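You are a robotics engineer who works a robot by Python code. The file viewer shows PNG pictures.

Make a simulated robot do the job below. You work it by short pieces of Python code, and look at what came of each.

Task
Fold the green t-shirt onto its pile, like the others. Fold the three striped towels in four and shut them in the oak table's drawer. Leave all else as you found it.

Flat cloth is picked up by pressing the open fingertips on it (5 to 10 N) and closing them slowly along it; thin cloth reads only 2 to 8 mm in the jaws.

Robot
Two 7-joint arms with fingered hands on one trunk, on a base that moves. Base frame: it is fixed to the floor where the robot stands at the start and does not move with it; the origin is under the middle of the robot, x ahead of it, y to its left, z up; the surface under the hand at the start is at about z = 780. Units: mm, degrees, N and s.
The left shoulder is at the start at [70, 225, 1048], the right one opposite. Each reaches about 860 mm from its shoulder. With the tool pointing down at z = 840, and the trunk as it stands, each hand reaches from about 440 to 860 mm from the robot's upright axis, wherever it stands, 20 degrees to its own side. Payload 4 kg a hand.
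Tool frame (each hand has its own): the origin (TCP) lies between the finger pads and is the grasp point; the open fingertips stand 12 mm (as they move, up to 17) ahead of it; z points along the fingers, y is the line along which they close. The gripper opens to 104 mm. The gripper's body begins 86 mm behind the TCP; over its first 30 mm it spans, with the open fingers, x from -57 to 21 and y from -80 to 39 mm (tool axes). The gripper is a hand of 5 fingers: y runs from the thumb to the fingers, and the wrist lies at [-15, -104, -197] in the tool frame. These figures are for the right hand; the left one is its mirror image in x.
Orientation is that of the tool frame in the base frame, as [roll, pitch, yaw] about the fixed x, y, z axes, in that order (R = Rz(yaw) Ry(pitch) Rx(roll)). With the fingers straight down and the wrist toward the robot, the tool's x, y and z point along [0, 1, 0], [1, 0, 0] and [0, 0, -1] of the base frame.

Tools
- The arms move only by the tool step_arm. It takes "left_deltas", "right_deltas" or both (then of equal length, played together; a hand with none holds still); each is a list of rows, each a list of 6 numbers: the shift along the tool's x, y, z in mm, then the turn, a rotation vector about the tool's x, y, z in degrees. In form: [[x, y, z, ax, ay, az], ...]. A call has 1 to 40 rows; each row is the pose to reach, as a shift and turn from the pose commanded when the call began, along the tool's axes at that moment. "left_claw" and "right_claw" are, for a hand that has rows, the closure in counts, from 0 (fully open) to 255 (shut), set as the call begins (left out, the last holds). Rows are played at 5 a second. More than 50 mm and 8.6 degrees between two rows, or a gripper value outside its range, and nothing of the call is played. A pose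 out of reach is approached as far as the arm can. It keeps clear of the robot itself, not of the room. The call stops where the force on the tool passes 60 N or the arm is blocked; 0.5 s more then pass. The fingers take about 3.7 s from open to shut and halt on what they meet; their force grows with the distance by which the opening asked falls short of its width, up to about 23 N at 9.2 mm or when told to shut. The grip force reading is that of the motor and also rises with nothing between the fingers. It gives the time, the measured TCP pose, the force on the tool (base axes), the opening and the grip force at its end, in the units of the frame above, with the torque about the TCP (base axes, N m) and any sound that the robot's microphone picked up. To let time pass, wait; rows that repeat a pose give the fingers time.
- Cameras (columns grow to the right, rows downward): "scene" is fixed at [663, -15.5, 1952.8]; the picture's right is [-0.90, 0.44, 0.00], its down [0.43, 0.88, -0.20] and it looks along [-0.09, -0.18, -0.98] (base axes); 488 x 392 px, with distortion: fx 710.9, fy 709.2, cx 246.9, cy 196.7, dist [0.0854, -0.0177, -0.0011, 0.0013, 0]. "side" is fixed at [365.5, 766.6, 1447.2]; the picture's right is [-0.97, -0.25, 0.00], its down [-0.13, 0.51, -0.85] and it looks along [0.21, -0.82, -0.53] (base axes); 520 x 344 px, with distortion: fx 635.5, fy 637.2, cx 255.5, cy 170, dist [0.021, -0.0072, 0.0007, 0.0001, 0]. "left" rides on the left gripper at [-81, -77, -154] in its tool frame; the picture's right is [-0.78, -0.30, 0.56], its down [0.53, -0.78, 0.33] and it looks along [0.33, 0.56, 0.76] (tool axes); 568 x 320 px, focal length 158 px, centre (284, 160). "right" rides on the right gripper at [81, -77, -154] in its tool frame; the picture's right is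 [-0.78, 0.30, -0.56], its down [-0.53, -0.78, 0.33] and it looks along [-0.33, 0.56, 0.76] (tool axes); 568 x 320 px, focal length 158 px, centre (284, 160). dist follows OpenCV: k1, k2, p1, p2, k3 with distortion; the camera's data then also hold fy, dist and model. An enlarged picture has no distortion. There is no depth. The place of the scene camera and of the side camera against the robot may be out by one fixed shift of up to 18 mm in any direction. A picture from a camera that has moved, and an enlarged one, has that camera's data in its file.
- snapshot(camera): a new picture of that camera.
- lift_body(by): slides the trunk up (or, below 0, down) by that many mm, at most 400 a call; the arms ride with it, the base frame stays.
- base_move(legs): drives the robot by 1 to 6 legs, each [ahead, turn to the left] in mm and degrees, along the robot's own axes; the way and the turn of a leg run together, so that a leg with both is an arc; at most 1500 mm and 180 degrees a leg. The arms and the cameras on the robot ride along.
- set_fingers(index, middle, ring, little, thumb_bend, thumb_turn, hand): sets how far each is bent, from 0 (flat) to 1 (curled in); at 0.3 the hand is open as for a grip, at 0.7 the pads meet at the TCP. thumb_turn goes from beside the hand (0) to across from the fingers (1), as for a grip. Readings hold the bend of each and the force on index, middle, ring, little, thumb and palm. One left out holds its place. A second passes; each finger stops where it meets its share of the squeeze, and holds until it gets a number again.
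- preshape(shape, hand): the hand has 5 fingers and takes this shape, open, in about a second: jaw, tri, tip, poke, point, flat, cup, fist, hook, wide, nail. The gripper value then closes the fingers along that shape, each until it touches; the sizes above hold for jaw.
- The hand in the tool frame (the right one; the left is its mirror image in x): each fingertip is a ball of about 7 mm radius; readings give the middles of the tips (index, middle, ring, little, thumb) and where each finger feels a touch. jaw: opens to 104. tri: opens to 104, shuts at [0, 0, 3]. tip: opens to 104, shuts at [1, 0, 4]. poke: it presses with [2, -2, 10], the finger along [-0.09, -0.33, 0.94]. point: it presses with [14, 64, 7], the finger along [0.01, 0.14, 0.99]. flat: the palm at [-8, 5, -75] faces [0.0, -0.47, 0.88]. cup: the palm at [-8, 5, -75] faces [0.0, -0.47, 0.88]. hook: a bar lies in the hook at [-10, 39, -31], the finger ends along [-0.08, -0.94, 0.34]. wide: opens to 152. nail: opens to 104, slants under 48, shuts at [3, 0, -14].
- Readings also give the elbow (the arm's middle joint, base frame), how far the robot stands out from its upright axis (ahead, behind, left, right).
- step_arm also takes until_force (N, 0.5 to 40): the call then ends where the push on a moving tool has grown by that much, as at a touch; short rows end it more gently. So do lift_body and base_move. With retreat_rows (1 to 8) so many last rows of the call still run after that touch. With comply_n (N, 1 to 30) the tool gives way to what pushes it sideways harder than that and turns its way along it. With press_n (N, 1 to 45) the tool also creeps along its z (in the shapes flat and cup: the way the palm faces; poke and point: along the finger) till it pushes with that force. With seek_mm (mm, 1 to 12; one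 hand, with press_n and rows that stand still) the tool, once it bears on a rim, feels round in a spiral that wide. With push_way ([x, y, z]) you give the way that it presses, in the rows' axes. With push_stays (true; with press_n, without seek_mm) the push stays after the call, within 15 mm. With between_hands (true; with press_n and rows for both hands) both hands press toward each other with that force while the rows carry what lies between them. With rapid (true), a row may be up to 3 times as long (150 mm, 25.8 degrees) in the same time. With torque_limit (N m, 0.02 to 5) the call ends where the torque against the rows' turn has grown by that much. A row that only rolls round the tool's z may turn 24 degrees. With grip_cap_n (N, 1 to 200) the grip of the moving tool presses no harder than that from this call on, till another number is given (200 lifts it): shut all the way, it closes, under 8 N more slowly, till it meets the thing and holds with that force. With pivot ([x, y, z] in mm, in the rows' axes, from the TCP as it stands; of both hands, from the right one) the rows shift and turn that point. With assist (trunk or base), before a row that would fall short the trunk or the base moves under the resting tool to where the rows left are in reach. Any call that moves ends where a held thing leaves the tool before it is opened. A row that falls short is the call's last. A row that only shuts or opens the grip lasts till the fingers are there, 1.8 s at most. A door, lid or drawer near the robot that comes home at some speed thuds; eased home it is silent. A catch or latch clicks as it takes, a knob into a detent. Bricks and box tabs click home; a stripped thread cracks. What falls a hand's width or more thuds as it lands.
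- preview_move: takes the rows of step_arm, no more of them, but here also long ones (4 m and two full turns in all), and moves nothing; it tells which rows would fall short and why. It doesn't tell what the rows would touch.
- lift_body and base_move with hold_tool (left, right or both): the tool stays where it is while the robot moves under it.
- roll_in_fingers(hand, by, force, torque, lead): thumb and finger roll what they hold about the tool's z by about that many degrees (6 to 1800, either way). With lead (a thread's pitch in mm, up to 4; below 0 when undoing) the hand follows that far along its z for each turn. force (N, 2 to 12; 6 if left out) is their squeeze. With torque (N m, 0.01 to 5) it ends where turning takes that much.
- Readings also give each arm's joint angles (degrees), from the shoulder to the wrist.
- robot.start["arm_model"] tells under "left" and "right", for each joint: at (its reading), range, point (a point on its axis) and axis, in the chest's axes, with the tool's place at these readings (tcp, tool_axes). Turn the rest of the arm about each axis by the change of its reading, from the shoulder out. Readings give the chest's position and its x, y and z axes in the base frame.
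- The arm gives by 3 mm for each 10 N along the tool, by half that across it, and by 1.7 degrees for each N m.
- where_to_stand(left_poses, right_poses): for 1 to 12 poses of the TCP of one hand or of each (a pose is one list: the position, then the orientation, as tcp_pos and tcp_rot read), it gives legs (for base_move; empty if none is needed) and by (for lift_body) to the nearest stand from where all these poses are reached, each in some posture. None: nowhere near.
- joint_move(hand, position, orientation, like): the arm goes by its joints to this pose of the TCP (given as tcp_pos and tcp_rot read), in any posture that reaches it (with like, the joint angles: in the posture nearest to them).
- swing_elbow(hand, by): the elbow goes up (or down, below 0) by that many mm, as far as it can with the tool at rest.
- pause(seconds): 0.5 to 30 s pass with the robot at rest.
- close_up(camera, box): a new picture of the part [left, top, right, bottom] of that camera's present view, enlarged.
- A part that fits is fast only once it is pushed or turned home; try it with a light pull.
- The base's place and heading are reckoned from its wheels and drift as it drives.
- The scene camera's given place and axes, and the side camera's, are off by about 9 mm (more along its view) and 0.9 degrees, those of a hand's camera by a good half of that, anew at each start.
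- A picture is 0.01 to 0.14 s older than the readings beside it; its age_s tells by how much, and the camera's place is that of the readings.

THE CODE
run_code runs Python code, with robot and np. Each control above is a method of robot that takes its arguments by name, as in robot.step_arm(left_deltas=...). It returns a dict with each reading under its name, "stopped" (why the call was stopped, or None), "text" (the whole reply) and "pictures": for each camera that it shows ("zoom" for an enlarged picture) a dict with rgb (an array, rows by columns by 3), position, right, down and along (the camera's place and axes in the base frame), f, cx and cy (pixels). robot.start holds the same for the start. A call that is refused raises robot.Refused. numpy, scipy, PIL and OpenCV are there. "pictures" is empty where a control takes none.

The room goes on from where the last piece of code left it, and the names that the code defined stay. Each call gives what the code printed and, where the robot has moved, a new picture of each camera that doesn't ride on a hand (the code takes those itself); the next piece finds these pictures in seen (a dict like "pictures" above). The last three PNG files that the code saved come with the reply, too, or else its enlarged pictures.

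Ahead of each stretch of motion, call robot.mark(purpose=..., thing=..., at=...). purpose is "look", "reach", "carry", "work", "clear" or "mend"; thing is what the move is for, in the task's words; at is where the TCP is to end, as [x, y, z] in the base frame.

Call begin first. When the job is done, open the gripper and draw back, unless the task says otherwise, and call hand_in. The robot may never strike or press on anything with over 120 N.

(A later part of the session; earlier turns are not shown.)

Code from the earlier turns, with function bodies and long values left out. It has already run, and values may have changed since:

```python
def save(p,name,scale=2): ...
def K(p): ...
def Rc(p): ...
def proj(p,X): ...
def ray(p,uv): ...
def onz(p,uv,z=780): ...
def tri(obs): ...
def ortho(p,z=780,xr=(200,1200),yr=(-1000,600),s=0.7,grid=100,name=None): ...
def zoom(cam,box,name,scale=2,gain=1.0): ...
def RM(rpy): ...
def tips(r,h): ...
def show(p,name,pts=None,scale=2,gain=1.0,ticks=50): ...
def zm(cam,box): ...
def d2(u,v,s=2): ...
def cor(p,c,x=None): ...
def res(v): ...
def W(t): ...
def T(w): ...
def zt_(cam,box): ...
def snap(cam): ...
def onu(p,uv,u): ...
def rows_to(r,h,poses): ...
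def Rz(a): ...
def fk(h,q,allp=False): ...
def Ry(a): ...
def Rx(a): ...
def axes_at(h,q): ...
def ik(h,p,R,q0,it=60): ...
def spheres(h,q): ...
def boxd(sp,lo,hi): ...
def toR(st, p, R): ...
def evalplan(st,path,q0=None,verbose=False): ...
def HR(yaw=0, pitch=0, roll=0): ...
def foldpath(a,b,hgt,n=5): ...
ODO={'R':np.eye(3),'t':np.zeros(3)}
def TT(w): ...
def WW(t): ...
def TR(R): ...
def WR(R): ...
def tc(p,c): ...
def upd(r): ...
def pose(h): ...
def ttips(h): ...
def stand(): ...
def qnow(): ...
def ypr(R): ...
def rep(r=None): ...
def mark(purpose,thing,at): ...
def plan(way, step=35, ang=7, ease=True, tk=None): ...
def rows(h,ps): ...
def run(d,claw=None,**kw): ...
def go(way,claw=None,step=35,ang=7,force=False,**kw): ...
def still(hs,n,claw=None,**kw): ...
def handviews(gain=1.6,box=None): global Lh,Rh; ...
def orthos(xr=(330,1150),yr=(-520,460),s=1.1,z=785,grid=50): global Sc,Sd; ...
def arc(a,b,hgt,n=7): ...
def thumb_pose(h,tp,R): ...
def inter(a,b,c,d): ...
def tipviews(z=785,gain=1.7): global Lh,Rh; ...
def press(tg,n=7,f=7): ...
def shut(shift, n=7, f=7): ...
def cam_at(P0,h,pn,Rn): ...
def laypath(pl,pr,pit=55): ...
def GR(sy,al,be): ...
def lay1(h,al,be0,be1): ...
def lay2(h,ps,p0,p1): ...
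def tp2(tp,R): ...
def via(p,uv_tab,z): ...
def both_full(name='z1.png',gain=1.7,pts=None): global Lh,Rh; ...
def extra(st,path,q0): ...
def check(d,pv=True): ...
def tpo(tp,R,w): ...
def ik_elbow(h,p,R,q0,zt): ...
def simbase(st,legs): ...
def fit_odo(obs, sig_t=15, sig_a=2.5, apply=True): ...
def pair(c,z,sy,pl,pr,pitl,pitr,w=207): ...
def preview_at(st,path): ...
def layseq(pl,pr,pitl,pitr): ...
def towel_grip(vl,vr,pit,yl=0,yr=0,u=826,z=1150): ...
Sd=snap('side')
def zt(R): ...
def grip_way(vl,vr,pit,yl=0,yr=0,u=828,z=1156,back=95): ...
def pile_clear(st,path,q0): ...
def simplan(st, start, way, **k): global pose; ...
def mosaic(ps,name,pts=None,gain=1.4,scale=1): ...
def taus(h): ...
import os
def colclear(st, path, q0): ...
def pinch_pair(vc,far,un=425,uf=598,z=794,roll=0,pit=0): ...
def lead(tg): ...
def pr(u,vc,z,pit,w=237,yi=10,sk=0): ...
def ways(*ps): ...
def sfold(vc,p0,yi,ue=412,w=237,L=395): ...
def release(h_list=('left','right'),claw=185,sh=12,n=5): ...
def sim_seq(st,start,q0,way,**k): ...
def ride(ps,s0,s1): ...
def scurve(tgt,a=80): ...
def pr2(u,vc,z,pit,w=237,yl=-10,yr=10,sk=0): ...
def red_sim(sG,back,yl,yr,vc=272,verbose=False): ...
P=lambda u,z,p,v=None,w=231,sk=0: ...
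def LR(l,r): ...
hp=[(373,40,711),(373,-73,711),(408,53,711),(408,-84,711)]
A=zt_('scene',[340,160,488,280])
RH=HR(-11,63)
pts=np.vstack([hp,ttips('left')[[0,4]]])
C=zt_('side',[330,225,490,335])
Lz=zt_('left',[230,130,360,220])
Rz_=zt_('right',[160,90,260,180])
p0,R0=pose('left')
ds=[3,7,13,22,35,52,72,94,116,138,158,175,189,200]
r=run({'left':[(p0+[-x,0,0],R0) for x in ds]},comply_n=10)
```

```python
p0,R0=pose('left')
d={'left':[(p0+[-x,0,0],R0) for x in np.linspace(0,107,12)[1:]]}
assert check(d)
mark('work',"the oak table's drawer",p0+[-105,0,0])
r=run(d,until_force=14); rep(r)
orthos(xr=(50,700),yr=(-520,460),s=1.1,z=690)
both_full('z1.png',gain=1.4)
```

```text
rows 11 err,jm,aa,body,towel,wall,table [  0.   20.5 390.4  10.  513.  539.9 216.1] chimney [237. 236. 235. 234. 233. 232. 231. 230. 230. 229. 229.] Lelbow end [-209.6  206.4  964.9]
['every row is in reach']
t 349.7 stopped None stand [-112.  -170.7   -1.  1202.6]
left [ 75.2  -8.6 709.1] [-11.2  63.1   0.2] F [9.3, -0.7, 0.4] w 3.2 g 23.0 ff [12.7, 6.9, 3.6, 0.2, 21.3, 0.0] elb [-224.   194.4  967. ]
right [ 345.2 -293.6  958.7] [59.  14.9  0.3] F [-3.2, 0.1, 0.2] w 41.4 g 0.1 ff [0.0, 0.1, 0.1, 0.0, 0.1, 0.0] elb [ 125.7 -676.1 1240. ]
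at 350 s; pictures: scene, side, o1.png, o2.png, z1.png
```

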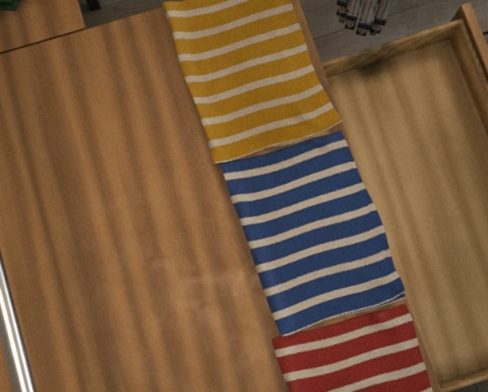

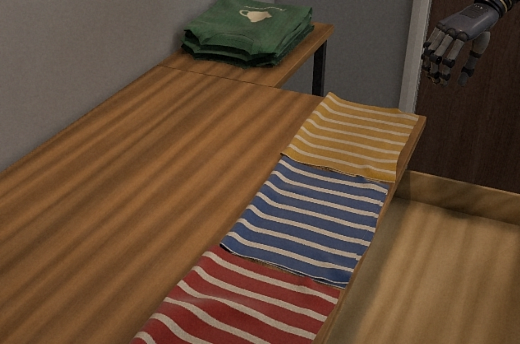

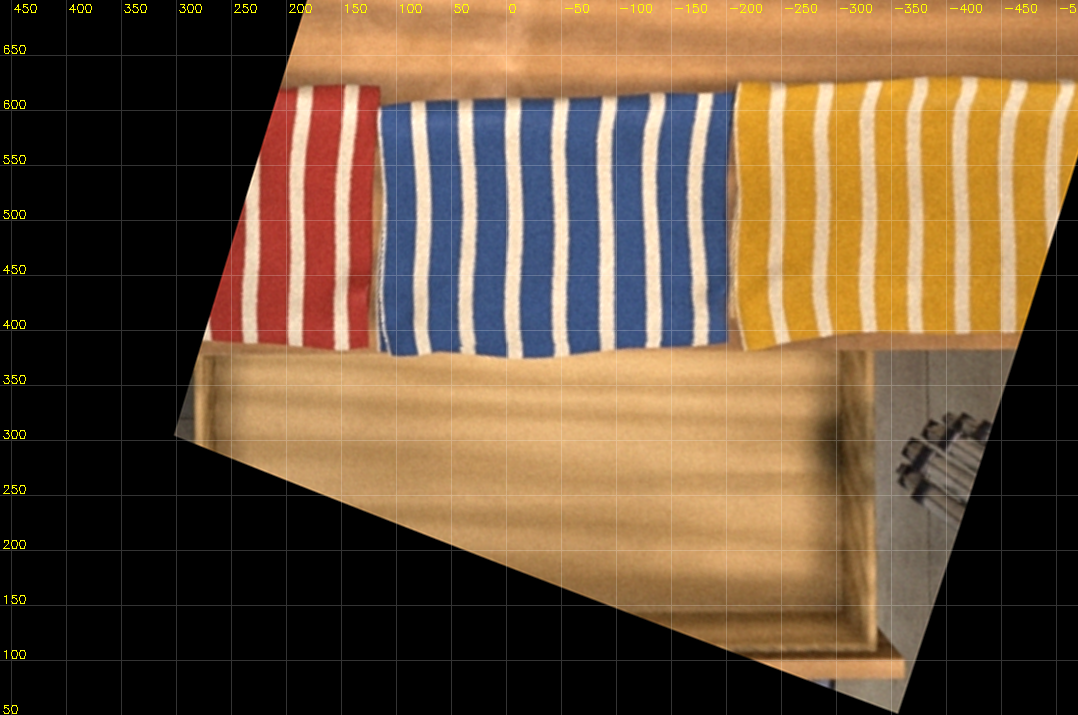

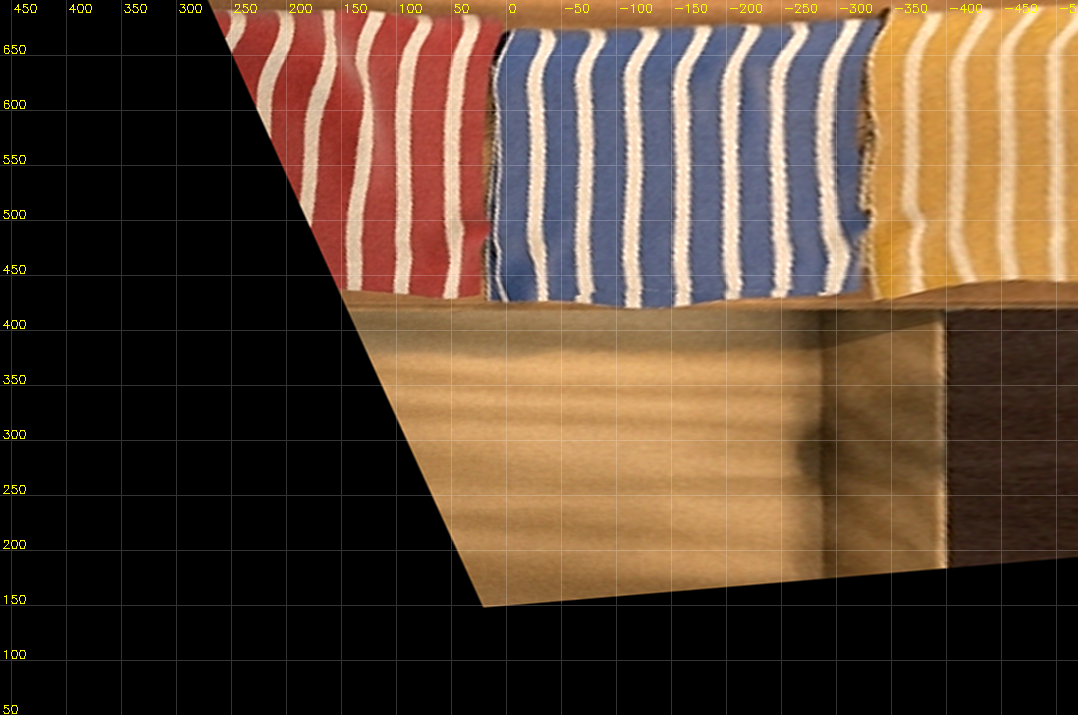

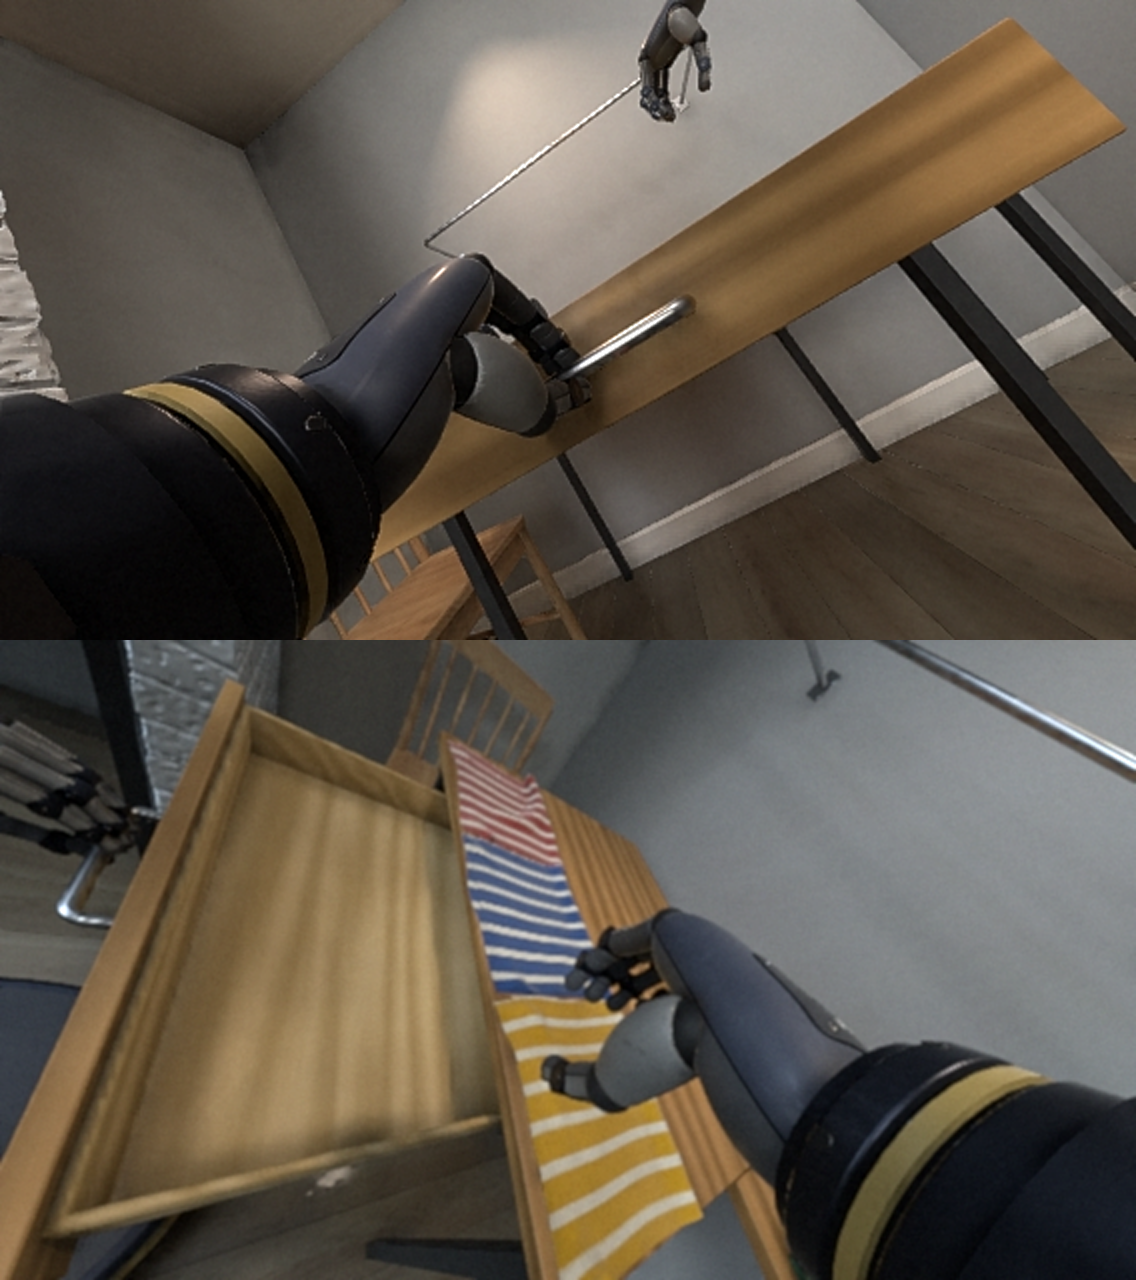

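```python
def PP(un,vc,z,far='left',tilt=0,du=144,dv=0):
    # tilt>0: fingers point toward +v
    o={}
    for h,y,s in(('left',-90,-1),('right',90,1)):
        o[h]=(np.array([un+(du if h==far else 0),vc+(dv if h==far else 0),z],float),HR(y,s*tilt))
    return o
FL=682
def lay(ve,sg,far,un=184,du=144):
    # free edges at ve, travel sg along v
    return [PP(un,ve-sg*25,FL+175,far,0,du),PP(un,ve-sg*5,FL+135,far,-sg*5,du),PP(un,ve+sg*62,FL+76,far,-sg*16,du),PP(un,ve+sg*126,FL+24,far,-sg*25,du)]
s0=stand(); cur={h:pose(h) for h in('left','right')}
def fm(e,ch): return f'{e[:4].astype(int).tolist()} ch{int(ch)}'
def full_sim(sD,czp=1130,czh=1300,hd=(0,0,0),pv=False):
    sD=(*sD,s0[3]); log=[]
    pre=ride(PP(428,-32,880),sD,s0)
    r_=cur['right']
    e,ch,q,end,d=sim_seq(s0,cur,qnow(),ways(LR(([42,-2,727],HR(-11,63)),r_),LR(([48,10,800],HR(-22,52)),([335,-280,945],HR(68,10))),LR(([230,-20,900],HR(-60,25)),([325,-220,915],HR(80,5))),pre)); log.append('up '+fm(e,ch))
    if pv: print(preview_at(s0,d))
    end=ride(end,s0,sD); st=sD
    for (name,vc,un,far,ve,sg),h in zip((('blue',-32,428,'left',48,-1),('red',270,445,'left',238,-1),('yellow',-330,445,'right',-285,1)),hd):
        if name!='blue':
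            st2=(st[0],st[1],h,st[3]); end=ride(end,st,st2); st=st2
            e,ch,q,end,d=sim_seq(st,end,q,ways(PP(260,vc*0.6,900,far),PP(un,vc,850+czh-czp,far))); log.append(name+' hover '+fm(e,ch))
            st2=(*st[:3],czp); end=ride(end,st,st2); st=st2
        e,ch,q,end,d=sim_seq(st,end,q,ways(PP(un,vc,790,far))); log.append('pinch '+fm(e,ch))
        if pv: print(name,preview_at(st,d))
        st2=(*st[:3],czh); end=ride(end,st,st2); st=st2
        e,ch,q,end,d=sim_seq(st,end,q,ways(PP(un-10,vc,965,far),PP(215,ve-sg*35,950,far),*lay(ve,sg,far),PP(190,ve+sg*160,FL+130,far))); log.append('lay '+fm(e,ch))
        if pv: print(name,preview_at(st,d))
    print(np.round(sD[:3]),czp,czh,hd,' | '.join(log))
for sD in((0,-70,0),(0,-70,6),(30,-90,5),(30,-60,0)):
    full_sim(sD,hd=(sD[2],)*3)
```

```text
[  0 -70   0] 1130 1300 (0, 0, 0) up [7, 3, 7, 13] ch52 | pinch [0, 42, 47, 172] ch238 | lay [0, 19, 47, 37] ch35 | red hover [43, 3, 47, 45] ch24 | pinch [52, 3, 46, 125] ch150 | lay [49, 3, 46, 37] ch-47 | yellow hover [0, 9, -47, 55] ch48 | pinch [0, 9, 47, 106] ch305 | lay [0, 11, 47, 37] ch164
[  0 -70   6] 1130 1300 (6, 6, 6) up [6, 3, 1, 13] ch52 | pinch [0, 34, 47, 172] ch239 | lay [0, 16, 47, 29] ch53 | red hover [0, 4, 47, 38] ch25 | pinch [0, 3, 47, 117] ch157 | lay [2, 3, 47, 42] ch-48 | yellow hover [0, 3, -47, 60] ch47 | pinch [0, 3, 47, 116] ch299 | lay [0, 5, 47, 30] ch169
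[ 30 -90   5] 1130 1300 (5, 5, 5) up [7, 3, 0, 13] ch52 | pinch [0, 33, 47, 174] ch251 | lay [0, 16, 47, 2] ch58 | red hover [19, 3, 47, 7] ch32 | pinch [24, 3, 57, 127] ch155 | lay [59, 3, 47, 13] ch-34 | yellow hover [0, 8, -47, 31] ch54 | pinch [0, 8, 47, 103] ch315 | lay [0, 10, 47, 0] ch165
[ 30 -60   0] 1130 1300 (0, 0, 0) up [7, 3, 4, 13] ch52 | pinch [0, 35, 47, 177] ch232 | lay [0, 15, 47, 7] ch56 | red hover [23, 3, 47, 15] ch34 | pinch [28, 3, 58, 126] ch135 | lay [44, 3, 47, 7] ch-51 | yellow hover [0, 8, -47, 25] ch57 | pinch [0, 8, 47, 101] ch298 | lay [0, 10, 47, 7] ch165
at 350 s; pictures: none, as the robot has not moved
```

```python
def drive(st,legs):
    u,v,h=st[:3]
    for a,t in legs:
        for k in range(20):
            h+=t/40; u+=a/20*np.cos(np.radians(h)); v+=a/20*np.sin(np.radians(h)); h+=t/40
    return (u,v,h,st[3])
def up_way(pre):
    r_=cur['right']
    return ways(LR(([42,-2,727],HR(-11,63)),r_),LR(([50,15,805],HR(-22,52)),([335,-290,950],HR(66,11))),LR(([260,40,915],HR(-60,22)),([320,-270,925],HR(76,5))),LR((pre['left'][0]+[-25,75,10],pre['left'][1]),(pre['right'][0]+[0,-35,10],pre['right'][1])),pre)
def full_sim2(sD,cz,back,pv=False,ves=(20,185,-292)):
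    sD=(*sD,s0[3]); log=[]
    pre=ride(PP(428,-32,880),sD,s0)
    e,ch,q,end,d=sim_seq(s0,cur,qnow(),up_way(pre)); log.append('up '+fm(e,ch))
    if pv: print(preview_at(s0,d))
    st=(*sD[:3],cz); end=ride(end,s0,st)
    for name,vc,un,far,ve,sg in(('blue',-32,428,'left',ves[0],-1),('red',270,445,'left',ves[1],-1),('yellow',-330,445,'right',ves[2],1)):
        if name!='blue':
            st2=drive(st,[[back,0 if name=='red' else -25]]); hov=ride(PP(un,vc,880,far),st2,st)
            w=[hov]
            if name=='yellow':
                c=(hov['left'][0]+hov['right'][0])/2
                w=[LR(([300,60,890],HR(-90)),([220,-130,890],HR(90))),LR(([280,c[1]+130,890],HR(-85)),([380,c[1]-20,890],HR(95))),hov]
            e,ch,q,end,d=sim_seq(st,end,q,ways(*w)); log.append(name+' hover '+fm(e,ch))
            if pv: print(name,preview_at(st,d))
            end=ride(end,st,st2); st=st2
        e,ch,q,end,d=sim_seq(st,end,q,ways(PP(un,vc,790,far),PP(un-40,vc*0.9,965,far))); log.append('pinch '+fm(e,ch))
        if pv: print(name,preview_at(st,d))
        st2=drive(st,[[-back,0]]); end=ride(end,st,st2); st=st2
        e,ch,q,end,d=sim_seq(st,end,q,ways(PP(200,ve-sg*35,930,far),*lay(ve,sg,far),PP(190,ve+sg*160,FL+130,far))); log.append('lay '+fm(e,ch))
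        if pv: print(name,preview_at(st,d))
    print(np.round(sD[:3]),cz,back,' | '.join(log))
for sD in((30,-60,12),(50,-70,15)):
  for cz in(1150,1203):
    for back in(150,190):
        full_sim2(sD,cz,back)
```

```text
[ 30 -60  12] 1150 150 up [185, 3, 48, 13] ch52 | pinch [205, 3, 18, 110] ch110 | lay [265, 3, 21, 64] ch59 | red hover [188, 3, 17, 69] ch58 | pinch [101, 3, -5, 139] ch107 | lay [167, 3, 33, 91] ch40 | yellow hover [183, 3, 39, 65] ch59 | pinch [328, 3, 75, 164] ch309 | lay [331, 3, 57, 61] ch215
[ 30 -60  12] 1150 190 up [185, 3, 48, 13] ch52 | pinch [205, 3, 18, 110] ch110 | lay [271, 3, 19, 98] ch68 | red hover [197, 3, 12, 102] ch66 | pinch [101, 3, -5, 139] ch107 | lay [179, 3, 24, 128] ch65 | yellow hover [173, 3, 34, 104] ch68 | pinch [318, 3, 77, 159] ch317 | lay [326, 3, 58, 84] ch200
[ 30 -60  12] 1203 150 up [185, 3, 48, 13] ch52 | pinch [236, 3, 24, 110] ch110 | lay [295, 3, 21, 85] ch57 | red hover [220, 3, 2, 105] ch57 | pinch [133, 3, -6, 124] ch106 | lay [204, 3, 28, 121] ch56 | yellow hover [246, 3, 54, 73] ch58 | pinch [323, 3, 104, 157] ch308 | lay [396, 3, 68, 67] ch214
[ 30 -60  12] 1203 190 up [185, 3, 48, 13] ch52 | pinch [236, 3, 24, 110] ch110 | lay [304, 3, 19, 118] ch67 | red hover [226, 3, 2, 131] ch65 | pinch [133, 3, -6, 124] ch106 | lay [215, 3, 18, 137] ch64 | yellow hover [203, 3, 52, 111] ch67 | pinch [351, 3, 89, 174] ch317 | lay [373, 3, 64, 87] ch201
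[ 50 -70  15] 1150 150 up [188, 3, 49, 13] ch52 | pinch [208, 3, 18, 88] ch108 | lay [260, 3, 20, 57] ch66 | red hover [186, 3, 14, 56] ch65 | pinch [104, 3, -7, 136] ch104 | lay [165, 3, 33, 76] ch48 | yellow hover [221, 3, 38, 49] ch66 | pinch [336, 3, 84, 150] ch310 | lay [342, 3, 58, 55] ch209
[ 50 -70  15] 1150 190 up [188, 3, 49, 13] ch52 | pinch [208, 3, 18, 88] ch108 | lay [289, 3, 17, 74] ch76 | red hover [192, 3, 10, 81] ch75 | pinch [104, 3, -7, 142] ch104 | lay [176, 3, 23, 112] ch74 | yellow hover [217, 3, 32, 81] ch76 | pinch [331, 3, 78, 136] ch318 | lay [344, 3, 46, 70] ch196
[ 50 -70  15] 1203 150 up [188, 3, 49, 13] ch52 | pinch [239, 3, 24, 88] ch107 | lay [291, 3, 20, 70] ch64 | red hover [216, 3, 0, 91] ch64 | pinch [136, 3, -7, 127] ch103 | lay [202, 3, 28, 112] ch62 | yellow hover [293, 3, 48, 55] ch64 | pinch [347, 3, 95, 149] ch310 | lay [392, 3, 72, 59] ch216
[ 50 -70  15] 1203 190 up [188, 3, 49, 13] ch52 | pinch [239, 3, 24, 88] ch107 | lay [299, 3, 18, 97] ch75 | red hover [221, 3, 0, 113] ch74 | pinch [136, 3, -7, 127] ch103 | lay [212, 3, 17, 134] ch73 | yellow hover [238, 3, 49, 88] ch75 | pinch [313, 3, 95, 149] ch318 | lay [350, 3, 66, 70] ch203
at 350 s; pictures: none, as the robot has not moved
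```

```python
print(qnow())
sD=(30,-60,12,s0[3]); pre=ride(PP(428,-32,880),sD,s0); print({h:(pre[h][0],ypr(pre[h][1])) for h in pre})
d=simplan(s0,cur,up_way(pre)); evalplan(s0,d,qnow(),verbose=True); print(preview_at(s0,d))
```

```text
{'left': [-41.4, 27.0, -39.1, 82.5, 33.6, 75.7, -26.9], 'right': [105.3, 59.4, -124.3, 123.6, 77.3, -16.4, 9.1]}
{'left': (array([ 422.4, -265.5,  880. ]), array([-103.,   -0.,    0.])), 'right': (array([ 282.1, -233. ,  880. ]), array([77., -0.,  0.]))}
[  0.  20. 457.  13. 513. 547. 216.] {'left': array([-44.,  28., -40.,  83.,  34.,  79., -28.]), 'right': array([ 103.,   60., -121.,  124.,   78.,  -18.,    8.])}
[  0.  19. 457.  21. 513. 547. 216.] {'left': array([-47.,  32., -41.,  88.,  35.,  77., -30.]), 'right': array([ 101.,   60., -119.,  123.,   80.,  -19.,    4.])}
[  0.  15. 441.  39. 516. 548. 214.] {'left': array([-51.,  39., -41.,  99.,  38.,  71., -33.]), 'right': array([ 100.,   60., -117.,  122.,   86.,  -21.,   -2.])}
[  0.  11. 421.  57. 520. 549. 211.] {'left': array([-55.,  48., -41., 110.,  44.,  66., -37.]), 'right': array([  98.,   60., -115.,  122.,   90.,  -24.,   -7.])}
[  0.  10. 405.  75. 518. 551. 208.] {'left': array([-56.,  58., -41., 118.,  50.,  62., -42.]), 'right': array([  96.,   59., -113.,  121.,   92.,  -26.,  -11.])}
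[  0.  10. 384.  94. 517. 553. 205.] {'left': array([-56.,  68., -42., 126.,  57.,  59., -47.]), 'right': array([  95.,   59., -111.,  121.,   92.,  -27.,  -12.])}
[  0.  11. 357. 113. 515. 556. 202.] {'left': array([-52.,  80., -42., 133.,  67.,  56., -50.]), 'right': array([  93.,   58., -110.,  121.,   92.,  -29.,  -13.])}
[  0.   5. 327. 128. 514. 559. 199.] {'left': array([-46.,  92., -41., 139.,  78.,  52., -49.]), 'right': array([  92.,   57., -108.,  120.,   92.,  -30.,  -14.])}
[  0.   3. 299. 117. 512. 562. 196.] {'left': array([-38., 102., -37., 141.,  85.,  44., -43.]), 'right': array([  90.,   56., -107.,  120.,   93.,  -32.,  -15.])}
[  0.   5. 274. 118. 511. 566. 192.] {'left': array([-33., 109., -29., 139.,  87.,  32., -32.]), 'right': array([  89.,   55., -106.,  119.,   93.,  -33.,  -17.])}
[  0.  10. 255. 137. 510. 569. 189.] {'left': array([-35., 113., -16., 134.,  78.,  22., -13.]), 'right': array([  88.,   54., -105.,  119.,   93.,  -35.,  -18.])}
[  0.  15. 241. 161. 511. 570. 186.] {'left': array([-41., 122.,  -7., 129.,  68.,  23.,   4.]), 'right': array([  87.,   54., -104.,  118.,   93.,  -36.,  -18.])}
[  0.  17. 219. 177. 515. 570. 183.] {'left': array([-47., 130.,  -0., 124.,  63.,  24.,  12.]), 'right': array([  86.,   54., -104.,  119.,   91.,  -36.,  -17.])}
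[  0.   9. 188. 173. 522. 570. 180.] {'left': array([-51., 138.,   6., 120.,  60.,  25.,  19.]), 'right': array([  85.,   54., -103.,  120.,   89.,  -37.,  -15.])}
[  0.   3. 151. 167. 517. 570. 171.] {'left': array([-56., 144.,  14., 115.,  51.,  22.,  30.]), 'right': array([  84.,   54., -103.,  121.,   86.,  -38.,  -13.])}
[  0.   3. 114. 161. 487. 570. 162.] {'left': array([-63., 144.,  27., 110.,  18.,  18.,  61.]), 'right': array([  83.,   54., -103.,  122.,   84.,  -38.,  -12.])}
[ 32.   3.  94. 157. 476. 570. 174.] {'left': array([-63., 144.,  33., 111.,  -3.,  16.,  81.]), 'right': array([  82.,   54., -102.,  123.,   82.,  -39.,  -10.])}
[ 65.   3.  83. 153. 471. 570. 172.] {'left': array([-63., 144.,  37., 112., -16.,  16.,  92.]), 'right': array([  81.,   54., -102.,  123.,   81.,  -40.,   -9.])}
[ 97.   3.  75. 152. 468. 571. 170.] {'left': array([-63., 144.,  40., 112., -23.,  16.,  97.]), 'right': array([  80.,   53., -101.,  123.,   80.,  -40.,   -9.])}
[123.   3.  68. 152. 466. 573. 167.] {'left': array([-63., 144.,  42., 112., -27.,  17.,  99.]), 'right': array([  79.,   53., -101.,  123.,   79.,  -41.,   -8.])}
[147.   3.  61. 152. 447. 578. 164.] {'left': array([-63., 144.,  45., 110., -17.,  22.,  91.]), 'right': array([  78.,   52., -100.,  123.,   77.,  -41.,   -7.])}
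[167.   3.  55. 153. 445. 588. 161.] {'left': array([-63., 144.,  45., 109., -19.,  22.,  93.]), 'right': array([ 77.,  49., -99., 122.,  75., -42.,  -4.])}
[185.   3.  48. 153. 448. 597. 159.] {'left': array([-63., 144.,  47., 110., -21.,  20.,  96.]), 'right': array([ 76.,  47., -99., 121.,  72., -42.,  -1.])}
['left hand would fall short: row 17, 18, 19, 20, 21, 22, 23 (row 17: joint 1, 2 at its end (1 is at the shoulder); short by 9.0 mm and 1.0 degrees; ano']
at 350 s; pictures: scene, side
```

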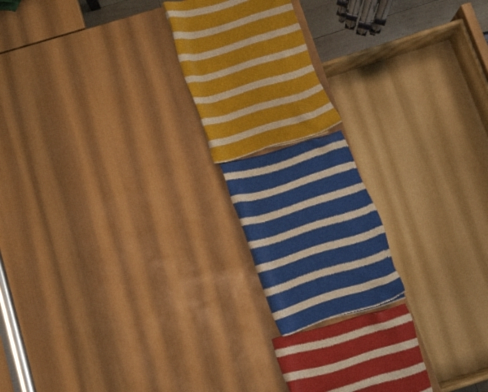

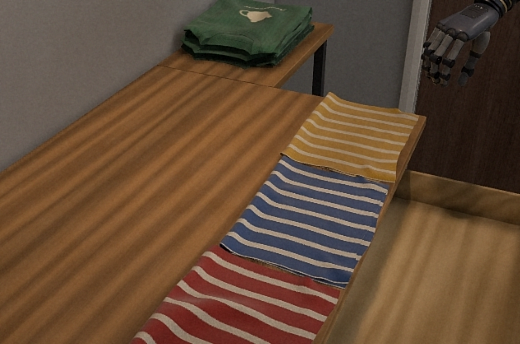

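```python
def up_way(pre):
    r_=cur['right']
    return ways(LR(([44,-2,726],HR(-11,63)),r_),LR(([55,-5,785],HR(-10,60)),([340,-295,955],HR(62,13))),LR(([190,-20,800],HR(-10,46)),([325,-300,945],HR(66,10))),LR(([340,-50,835],HR(-35,22)),([310,-300,925],HR(72,6))),LR((pre['left'][0]+[15,85,0],HR(-75,6)),(pre['right'][0]+[0,-40,15],pre['right'][1])),pre)
d=simplan(s0,cur,up_way(pre)); evalplan(s0,{h:d[h][::2] for h in d},qnow(),verbose=True); print(preview_at(s0,d))
for sD in((30,-60,12),(50,-70,15)):
  for cz in(1150,1203):
    for back in(150,190):
        full_sim2(sD,cz,back)
```

```text
[  0.  20. 457.  15. 513. 547. 216.] {'left': array([-44.,  28., -40.,  83.,  34.,  79., -28.]), 'right': array([ 103.,   60., -121.,  124.,   78.,  -18.,    8.])}
[  0.  15. 432.  12. 516. 548. 214.] {'left': array([-51.,  34., -39.,  99.,  37.,  73., -35.]), 'right': array([ 102.,   60., -120.,  123.,   83.,  -20.,    1.])}
[  0.  13. 392.   7. 523. 547. 211.] {'left': array([-53.,  37., -38., 110.,  45.,  63., -42.]), 'right': array([ 100.,   61., -118.,  123.,   88.,  -22.,   -5.])}
[  0.  18. 332.  28. 526. 545. 208.] {'left': array([-48.,  35., -32., 119.,  60.,  44., -53.]), 'right': array([  98.,   61., -116.,  123.,   90.,  -25.,   -9.])}
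[  0.  17. 273.  99. 527. 545. 185.] {'left': array([-44.,  24., -17., 127.,  98.,  13., -91.]), 'right': array([  96.,   61., -114.,  123.,   92.,  -27.,  -12.])}
[  0.  11. 224. 139. 527. 547. 125.] {'left': array([ -10.,   51.,  -39.,  129.,  153.,   32., -119.]), 'right': array([  94.,   60., -112.,  122.,   93.,  -29.,  -16.])}
[  0.   3. 190. 171. 529. 550. 101.] {'left': array([  78.,   56., -123.,  123.,  161.,   36.,  -82.]), 'right': array([  92.,   60., -111.,  122.,   93.,  -32.,  -18.])}
[  0.   5. 150. 162. 537. 554. 112.] {'left': array([ 102.,   37., -142.,  112.,  157.,   20.,  -62.]), 'right': array([  91.,   58., -111.,  123.,   89.,  -33.,  -15.])}
[  0.   8. 114. 153. 472. 563. 128.] {'left': array([ 104.,   27., -139.,   99.,  153.,    1.,  -55.]), 'right': array([  89.,   56., -110.,  124.,   84.,  -35.,  -11.])}
[  0.  18.  90. 151. 425. 573. 133.] {'left': array([  99.,   21., -129.,   86.,  143.,  -18.,  -52.]), 'right': array([  87.,   53., -109.,  123.,   81.,  -36.,   -8.])}
[  0.  21.  71. 152. 402. 583. 132.] {'left': array([  93.,   16., -119.,   77.,  137.,  -32.,  -56.]), 'right': array([  85.,   50., -108.,  123.,   78.,  -37.,   -4.])}
[  0.  22.  53. 153. 390. 586. 131.] {'left': array([  89.,   10., -113.,   69.,  133.,  -43.,  -61.]), 'right': array([  83.,   47., -107.,  122.,   75.,  -37.,   -1.])}
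['every row is in reach']
[ 30 -60  12] 1150 150 up [0, 3, 47, 4] ch103 | pinch [0, 11, 47, 110] ch203 | lay [0, 4, 47, 64] ch57 | red hover [0, 5, 47, 69] ch76 | pinch [0, 15, 47, 139] ch106 | lay [0, 18, 47, 91] ch7 | yellow hover [4, 3, 47, 65] ch44 | pinch [0, 33, 47, 154] ch343 | lay [0, 12, 47, 80] ch154
[ 30 -60  12] 1150 190 up [0, 3, 47, 4] ch103 | pinch [0, 11, 47, 110] ch203 | lay [0, 10, 47, 98] ch82 | red hover [0, 12, 47, 102] ch85 | pinch [0, 15, 47, 139] ch106 | lay [0, 18, 47, 128] ch35 | yellow hover [0, 10, 47, 104] ch65 | pinch [0, 34, 47, 157] ch349 | lay [0, 18, 47, 114] ch148
[ 30 -60  12] 1203 150 up [0, 3, 47, 4] ch103 | pinch [0, 11, 47, 110] ch204 | lay [0, 10, 47, 85] ch62 | red hover [0, 11, 47, 105] ch86 | pinch [0, 14, 47, 124] ch105 | lay [0, 18, 47, 121] ch14 | yellow hover [0, 6, 47, 73] ch51 | pinch [0, 32, 47, 136] ch341 | lay [0, 18, 47, 109] ch156
[ 30 -60  12] 1203 190 up [0, 3, 47, 4] ch103 | pinch [0, 11, 47, 110] ch204 | lay [0, 15, 47, 118] ch87 | red hover [0, 16, 47, 131] ch96 | pinch [0, 14, 47, 124] ch105 | lay [0, 18, 47, 137] ch42 | yellow hover [0, 13, 47, 111] ch73 | pinch [0, 33, 47, 140] ch347 | lay [0, 24, 47, 138] ch151
[ 50 -70  15] 1150 150 up [0, 3, 47, 4] ch109 | pinch [0, 6, 47, 88] ch207 | lay [14, 3, 47, 57] ch61 | red hover [7, 3, 47, 56] ch84 | pinch [0, 18, 47, 136] ch109 | lay [0, 17, 47, 76] ch17 | yellow hover [20, 3, 47, 49] ch51 | pinch [0, 31, 47, 136] ch349 | lay [0, 10, 47, 63] ch154
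[ 50 -70  15] 1150 190 up [0, 3, 47, 4] ch109 | pinch [0, 6, 47, 88] ch207 | lay [0, 6, 47, 74] ch87 | red hover [0, 7, 47, 81] ch96 | pinch [0, 18, 47, 142] ch109 | lay [0, 17, 47, 112] ch45 | yellow hover [0, 5, 47, 81] ch73 | pinch [0, 31, 47, 133] ch356 | lay [0, 15, 47, 95] ch149
[ 50 -70  15] 1203 150 up [0, 3, 47, 4] ch109 | pinch [0, 6, 47, 88] ch208 | lay [0, 6, 47, 70] ch65 | red hover [0, 8, 47, 91] ch94 | pinch [0, 16, 47, 127] ch108 | lay [0, 17, 47, 112] ch24 | yellow hover [6, 3, 47, 55] ch58 | pinch [0, 30, 47, 131] ch347 | lay [0, 16, 47, 82] ch157
[ 50 -70  15] 1203 190 up [0, 3, 47, 4] ch109 | pinch [0, 6, 47, 88] ch208 | lay [0, 10, 47, 97] ch92 | red hover [0, 13, 47, 113] ch106 | pinch [0, 16, 47, 126] ch108 | lay [0, 17, 47, 134] ch52 | yellow hover [0, 8, 47, 88] ch80 | pinch [0, 32, 47, 133] ch353 | lay [0, 21, 47, 118] ch152
at 350 s; pictures: scene, side
```

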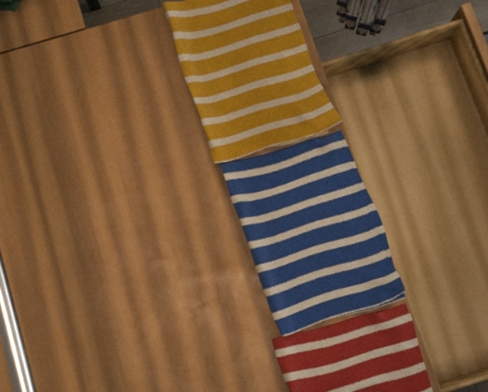

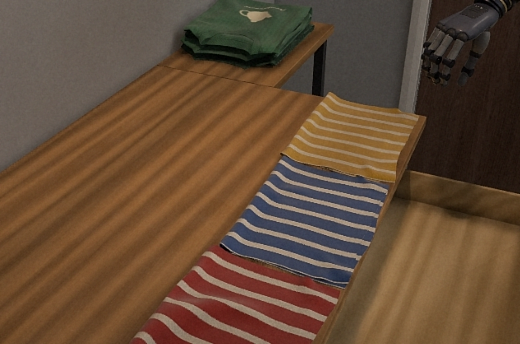

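```python
print(proj(Sd,[(149,-37,z) for z in(500,700,900)]))
s0=stand(); cur={h:pose(h) for h in('left','right')}
legs=[[0,50],[186,-35]]; sD=drive(s0,legs); print(sD)
pre=ride(PP(428,-32,875),sD,s0)
mark('clear',"the oak table's drawer",[44,-2,726])
r=upd(robot.step_arm(left_deltas=[[0,0,0,0,0,0]],left_claw=150)); rep(r)
r_=cur['right']
w=ways(LR(([44,-2,727],HR(-11,63)),r_),LR(([55,-5,798],HR(-10,59)),([340,-295,955],HR(62,13))),LR(([190,-20,815],HR(-12,45)),([325,-300,945],HR(66,10))),LR(([340,-50,845],HR(-37,22)),([310,-300,925],HR(72,6))),LR((pre['left'][0]+[15,85,0],HR(-76,6)),(pre['right'][0]+[0,-40,15],pre['right'][1])),pre)
d=plan(w,step=38); ok=check(d); print(ok)
```

```text
[[497.6 395.7]
 [523.6 313.1]
 [555.9 211.1]]
(np.float64(44.17854613253422), np.float64(-75.03129949303263), np.float64(13.980332432897384), np.float64(1202.6))
t 352.9 stopped None stand [-113.7 -171.2   -1.  1202.6]
left [ 76.2  -8.8 707.4] [-10.8  63.1  -0.1] F [-0.6, -0.3, 0.6] w 42.4 g 0.1 ff [0.0, 0.0, 0.0, 0.0, 0.0, 0.1] elb [-222.7  192.6  966. ]
right [ 343.8 -294.1  959.3] [59.  15.   0.3] F [-2.6, 1.0, -0.6] w 41.4 g 0.1 ff [0.1, 0.0, 0.0, 0.0, 0.0, 0.0] elb [ 125.7 -676.1 1240. ]
rows 24 err,jm,aa,body,towel,wall,table [  0.3   3.   47.4   7.4 398.2 542.6 109.6] chimney [233. 173. 173. 130. 284. 334.] Lelbow end [ 286.6   80.4 1159.2]
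['every row is in reach']
True
at 353 s; pictures: scene, side
```

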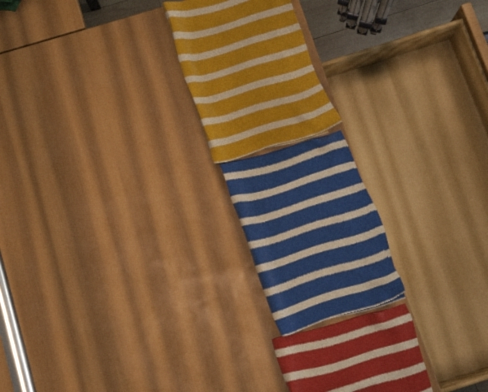

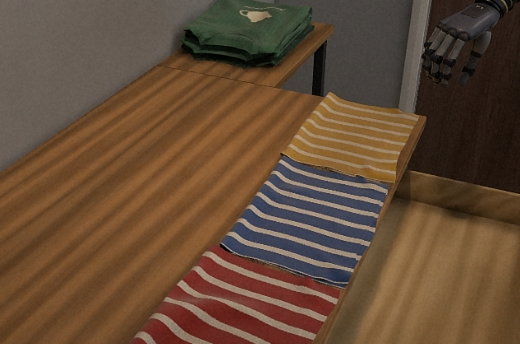

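```python
import glob
fs=sorted(glob.glob('*.png'),key=os.path.getmtime); print(len(fs),fs[-40:])
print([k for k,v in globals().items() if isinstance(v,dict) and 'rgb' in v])
```

```text
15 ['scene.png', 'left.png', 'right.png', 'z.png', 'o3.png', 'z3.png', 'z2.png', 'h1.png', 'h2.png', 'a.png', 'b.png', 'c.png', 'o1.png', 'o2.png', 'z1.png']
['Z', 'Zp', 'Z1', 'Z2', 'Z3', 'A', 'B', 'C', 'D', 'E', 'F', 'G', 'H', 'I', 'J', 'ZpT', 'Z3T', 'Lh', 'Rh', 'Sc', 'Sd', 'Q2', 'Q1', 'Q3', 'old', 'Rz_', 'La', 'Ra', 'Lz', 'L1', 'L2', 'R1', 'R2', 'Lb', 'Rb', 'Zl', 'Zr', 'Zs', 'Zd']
at 353 s; pictures: none, as the robot has not moved
```

```python
def onplane_rob(px,st,y):
    v=Rz(st[2]).T@ray(Sd,px); p=Rz(st[2]).T@(Sd['position']-[st[0],st[1],0]); return p+v*(y-p[1])/v[1]
for px in((478,262),(500,150),(519,45)): print('t205',onplane_rob(px,(274.8,-730.5,-5.5),50),onplane_rob(px,(274.8,-730.5,-5.5),-50))
for px in((490,344),(520,185)): print('t302',onplane_rob(px,(227.5,-54.4,21.7),50),onplane_rob(px,(227.5,-54.4,21.7),-50))
for px in((418,130),(440,150),(420,20)): print('chest t310',onplane_rob(px,(223,-60,21.8),100),onplane_rob(px,(223,-60,21.8),0))
```

```text
t205 [-53.1  50.  274.3] [-44.4 -50.  195.5]
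t205 [-39.7  50.  629.6] [-30.1 -50.  574.9]
t205 [-25.6  50.  899.6] [-15.  -50.  863.2]
t302 [-26.1  50.  632.9] [-73.9 -50.  524.8]
t302 [ -5.   50.  945.8] [-50.  -50.  879.8]
chest t310 [ 163.4  100.  1053.8] [138.5  -0.  998.8]
chest t310 [ 132.1  100.  1025.9] [102.7   0.  967. ]
chest t310 [ 180.8  100.  1193.3] [ 158.4    0.  1158.4]
at 353 s; pictures: none, as the robot has not moved
```

```python
legs=[[0,40],[157,0],[0,-27]]; sD=drive(s0,legs); print(sD)
pre=ride(PP(428,-32,875),sD,s0)
w=ways(LR(([44,-2,727],HR(-11,63)),r_),LR(([55,-5,798],HR(-10,59)),([340,-295,955],HR(62,13))),LR(([190,-20,815],HR(-12,45)),([330,-300,945],HR(66,10))),LR(([350,-50,845],HR(-37,22)),([325,-300,925],HR(72,6))),LR((pre['left'][0]+[10,85,0],HR(-76,6)),(pre['right'][0]+[0,-40,15],pre['right'][1])),pre)
mark('reach','blue striped towel',[500,-32,795])
r=go(w,claw=150,step=38)
both_full('z1.png',gain=1.4)
```

```text
(np.float64(10.048721372946224), np.float64(-71.90072144037995), np.float64(11.980332432897391), np.float64(1202.6))
rows 24 err,jm,aa,body,towel,wall,table [  0.2   3.   47.4   7.4 371.7 543.7 106.4] chimney [233. 173. 174. 130. 274. 335.] Lelbow end [ 286.    68.  1149.2]
['every row is in reach']
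t 358.7 stopped None stand [-113.6 -171.4   -1.  1202.4]
left [ 436.1 -261.2  876.8] [-103.1   -0.3   -0.1] F [-0.7, 2.2, -0.1] w 42.4 g 0.1 ff [0.0, 0.0, 0.0, 0.0, 0.0, 0.0] elb [ 235.5   28.5 1021. ]
right [ 304.1 -226.1  875.3] [76.9 -0.   0.1] F [-3.1, -0.2, -2.4] w 41.4 g 0.0 ff [0.1, 0.1, 0.1, 0.0, 0.0, 0.0] elb [ 218.7 -591.2 1224. ]
at 359 s; pictures: scene, side, z1.png
```

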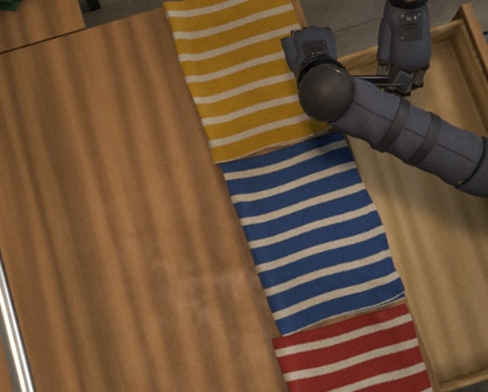

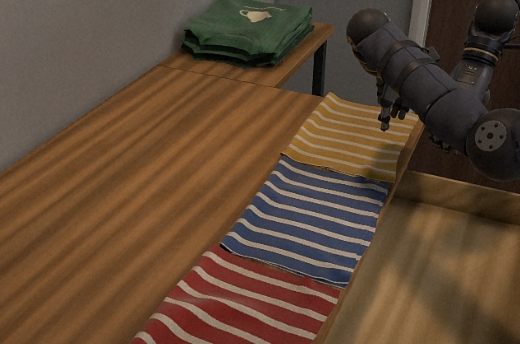

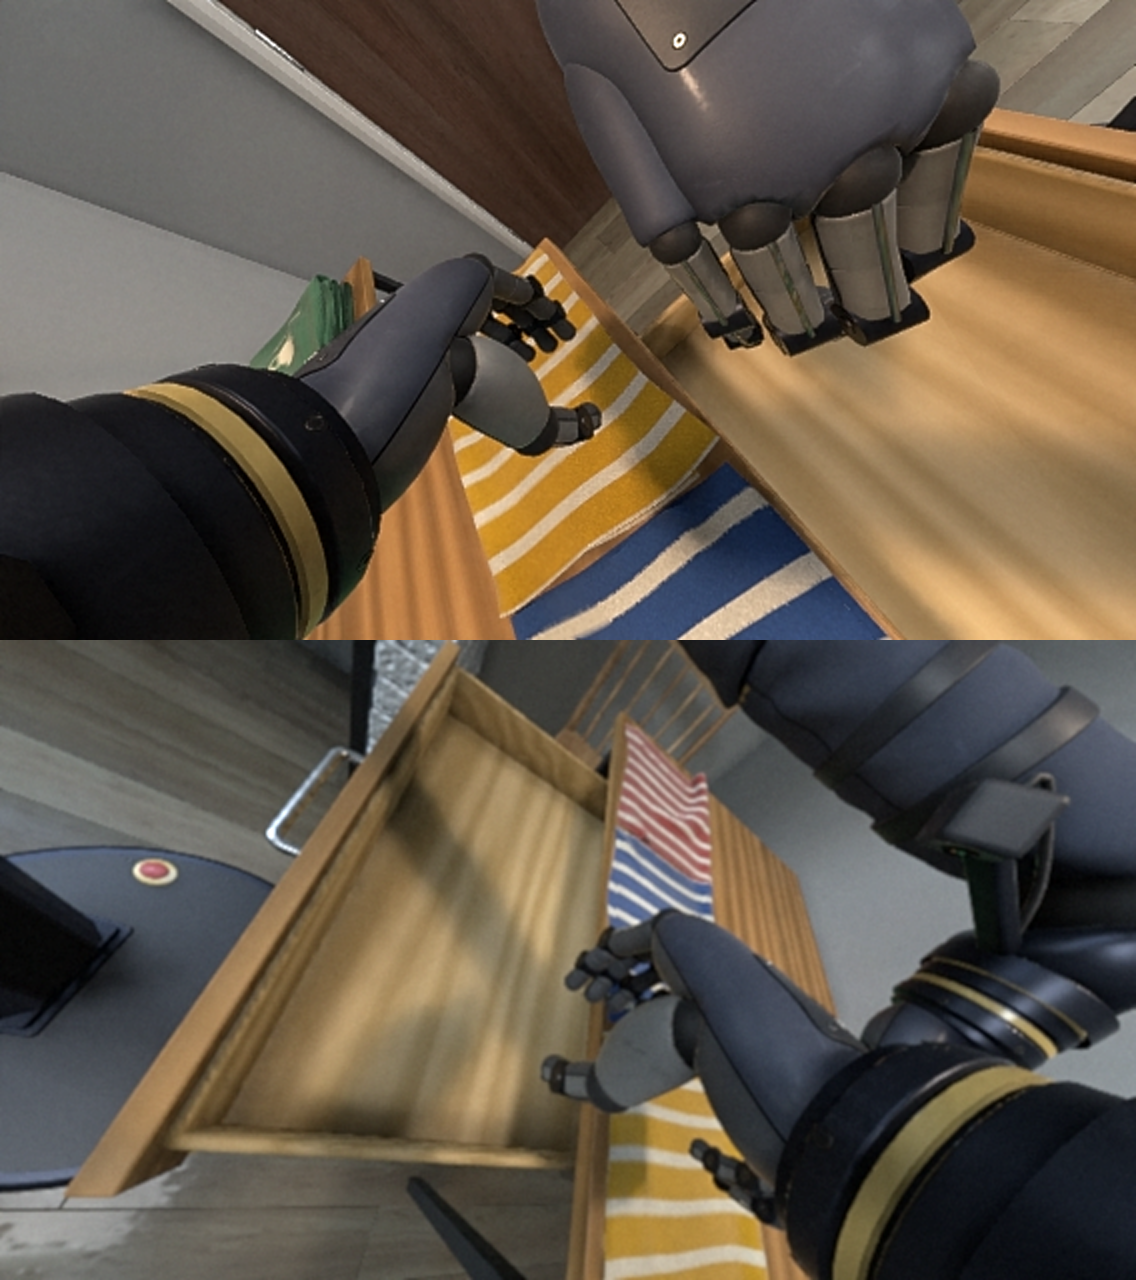

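```python
r=upd(robot.base_move(legs=legs)); rep(r)
pts=np.vstack([ttips('left')[[0,4]],ttips('right')[[0,4]]])
A=zt_('scene',[200,110,488,340]); C=zt_('side',[190,100,450,290])
show(A,'a.png',pts,gain=1.5); show(C,'b.png',pts,gain=1.8)
both_full('z1.png',gain=1.4,pts=[(402,447,781),(402,-481,781),(1089,449,781),(1089,-479,781),(768,-481,781)])
```

```text
t 363.5 stopped None stand [   7.   -72.    12.1 1202.4]
left [562.9 -35.  876.2] [-90.4  -0.1  -0.1] F [-0.9, 1.6, 1.4] w 42.4 g 0.1 ff [0.0, 0.1, 0.0, 0.1, 0.1, 0.1] elb [ 302.5  200.2 1022. ]
right [426.1 -30.4 874.5] [90.  -0.1  0.1] F [-1.3, 0.7, -1.1] w 41.4 g 0.0 ff [0.1, 0.0, 0.0, 0.0, 0.1, 0.0] elb [ 426.6 -406.5 1223. ]
at 363 s; pictures: scene, side, a.png, b.png, z1.png
```

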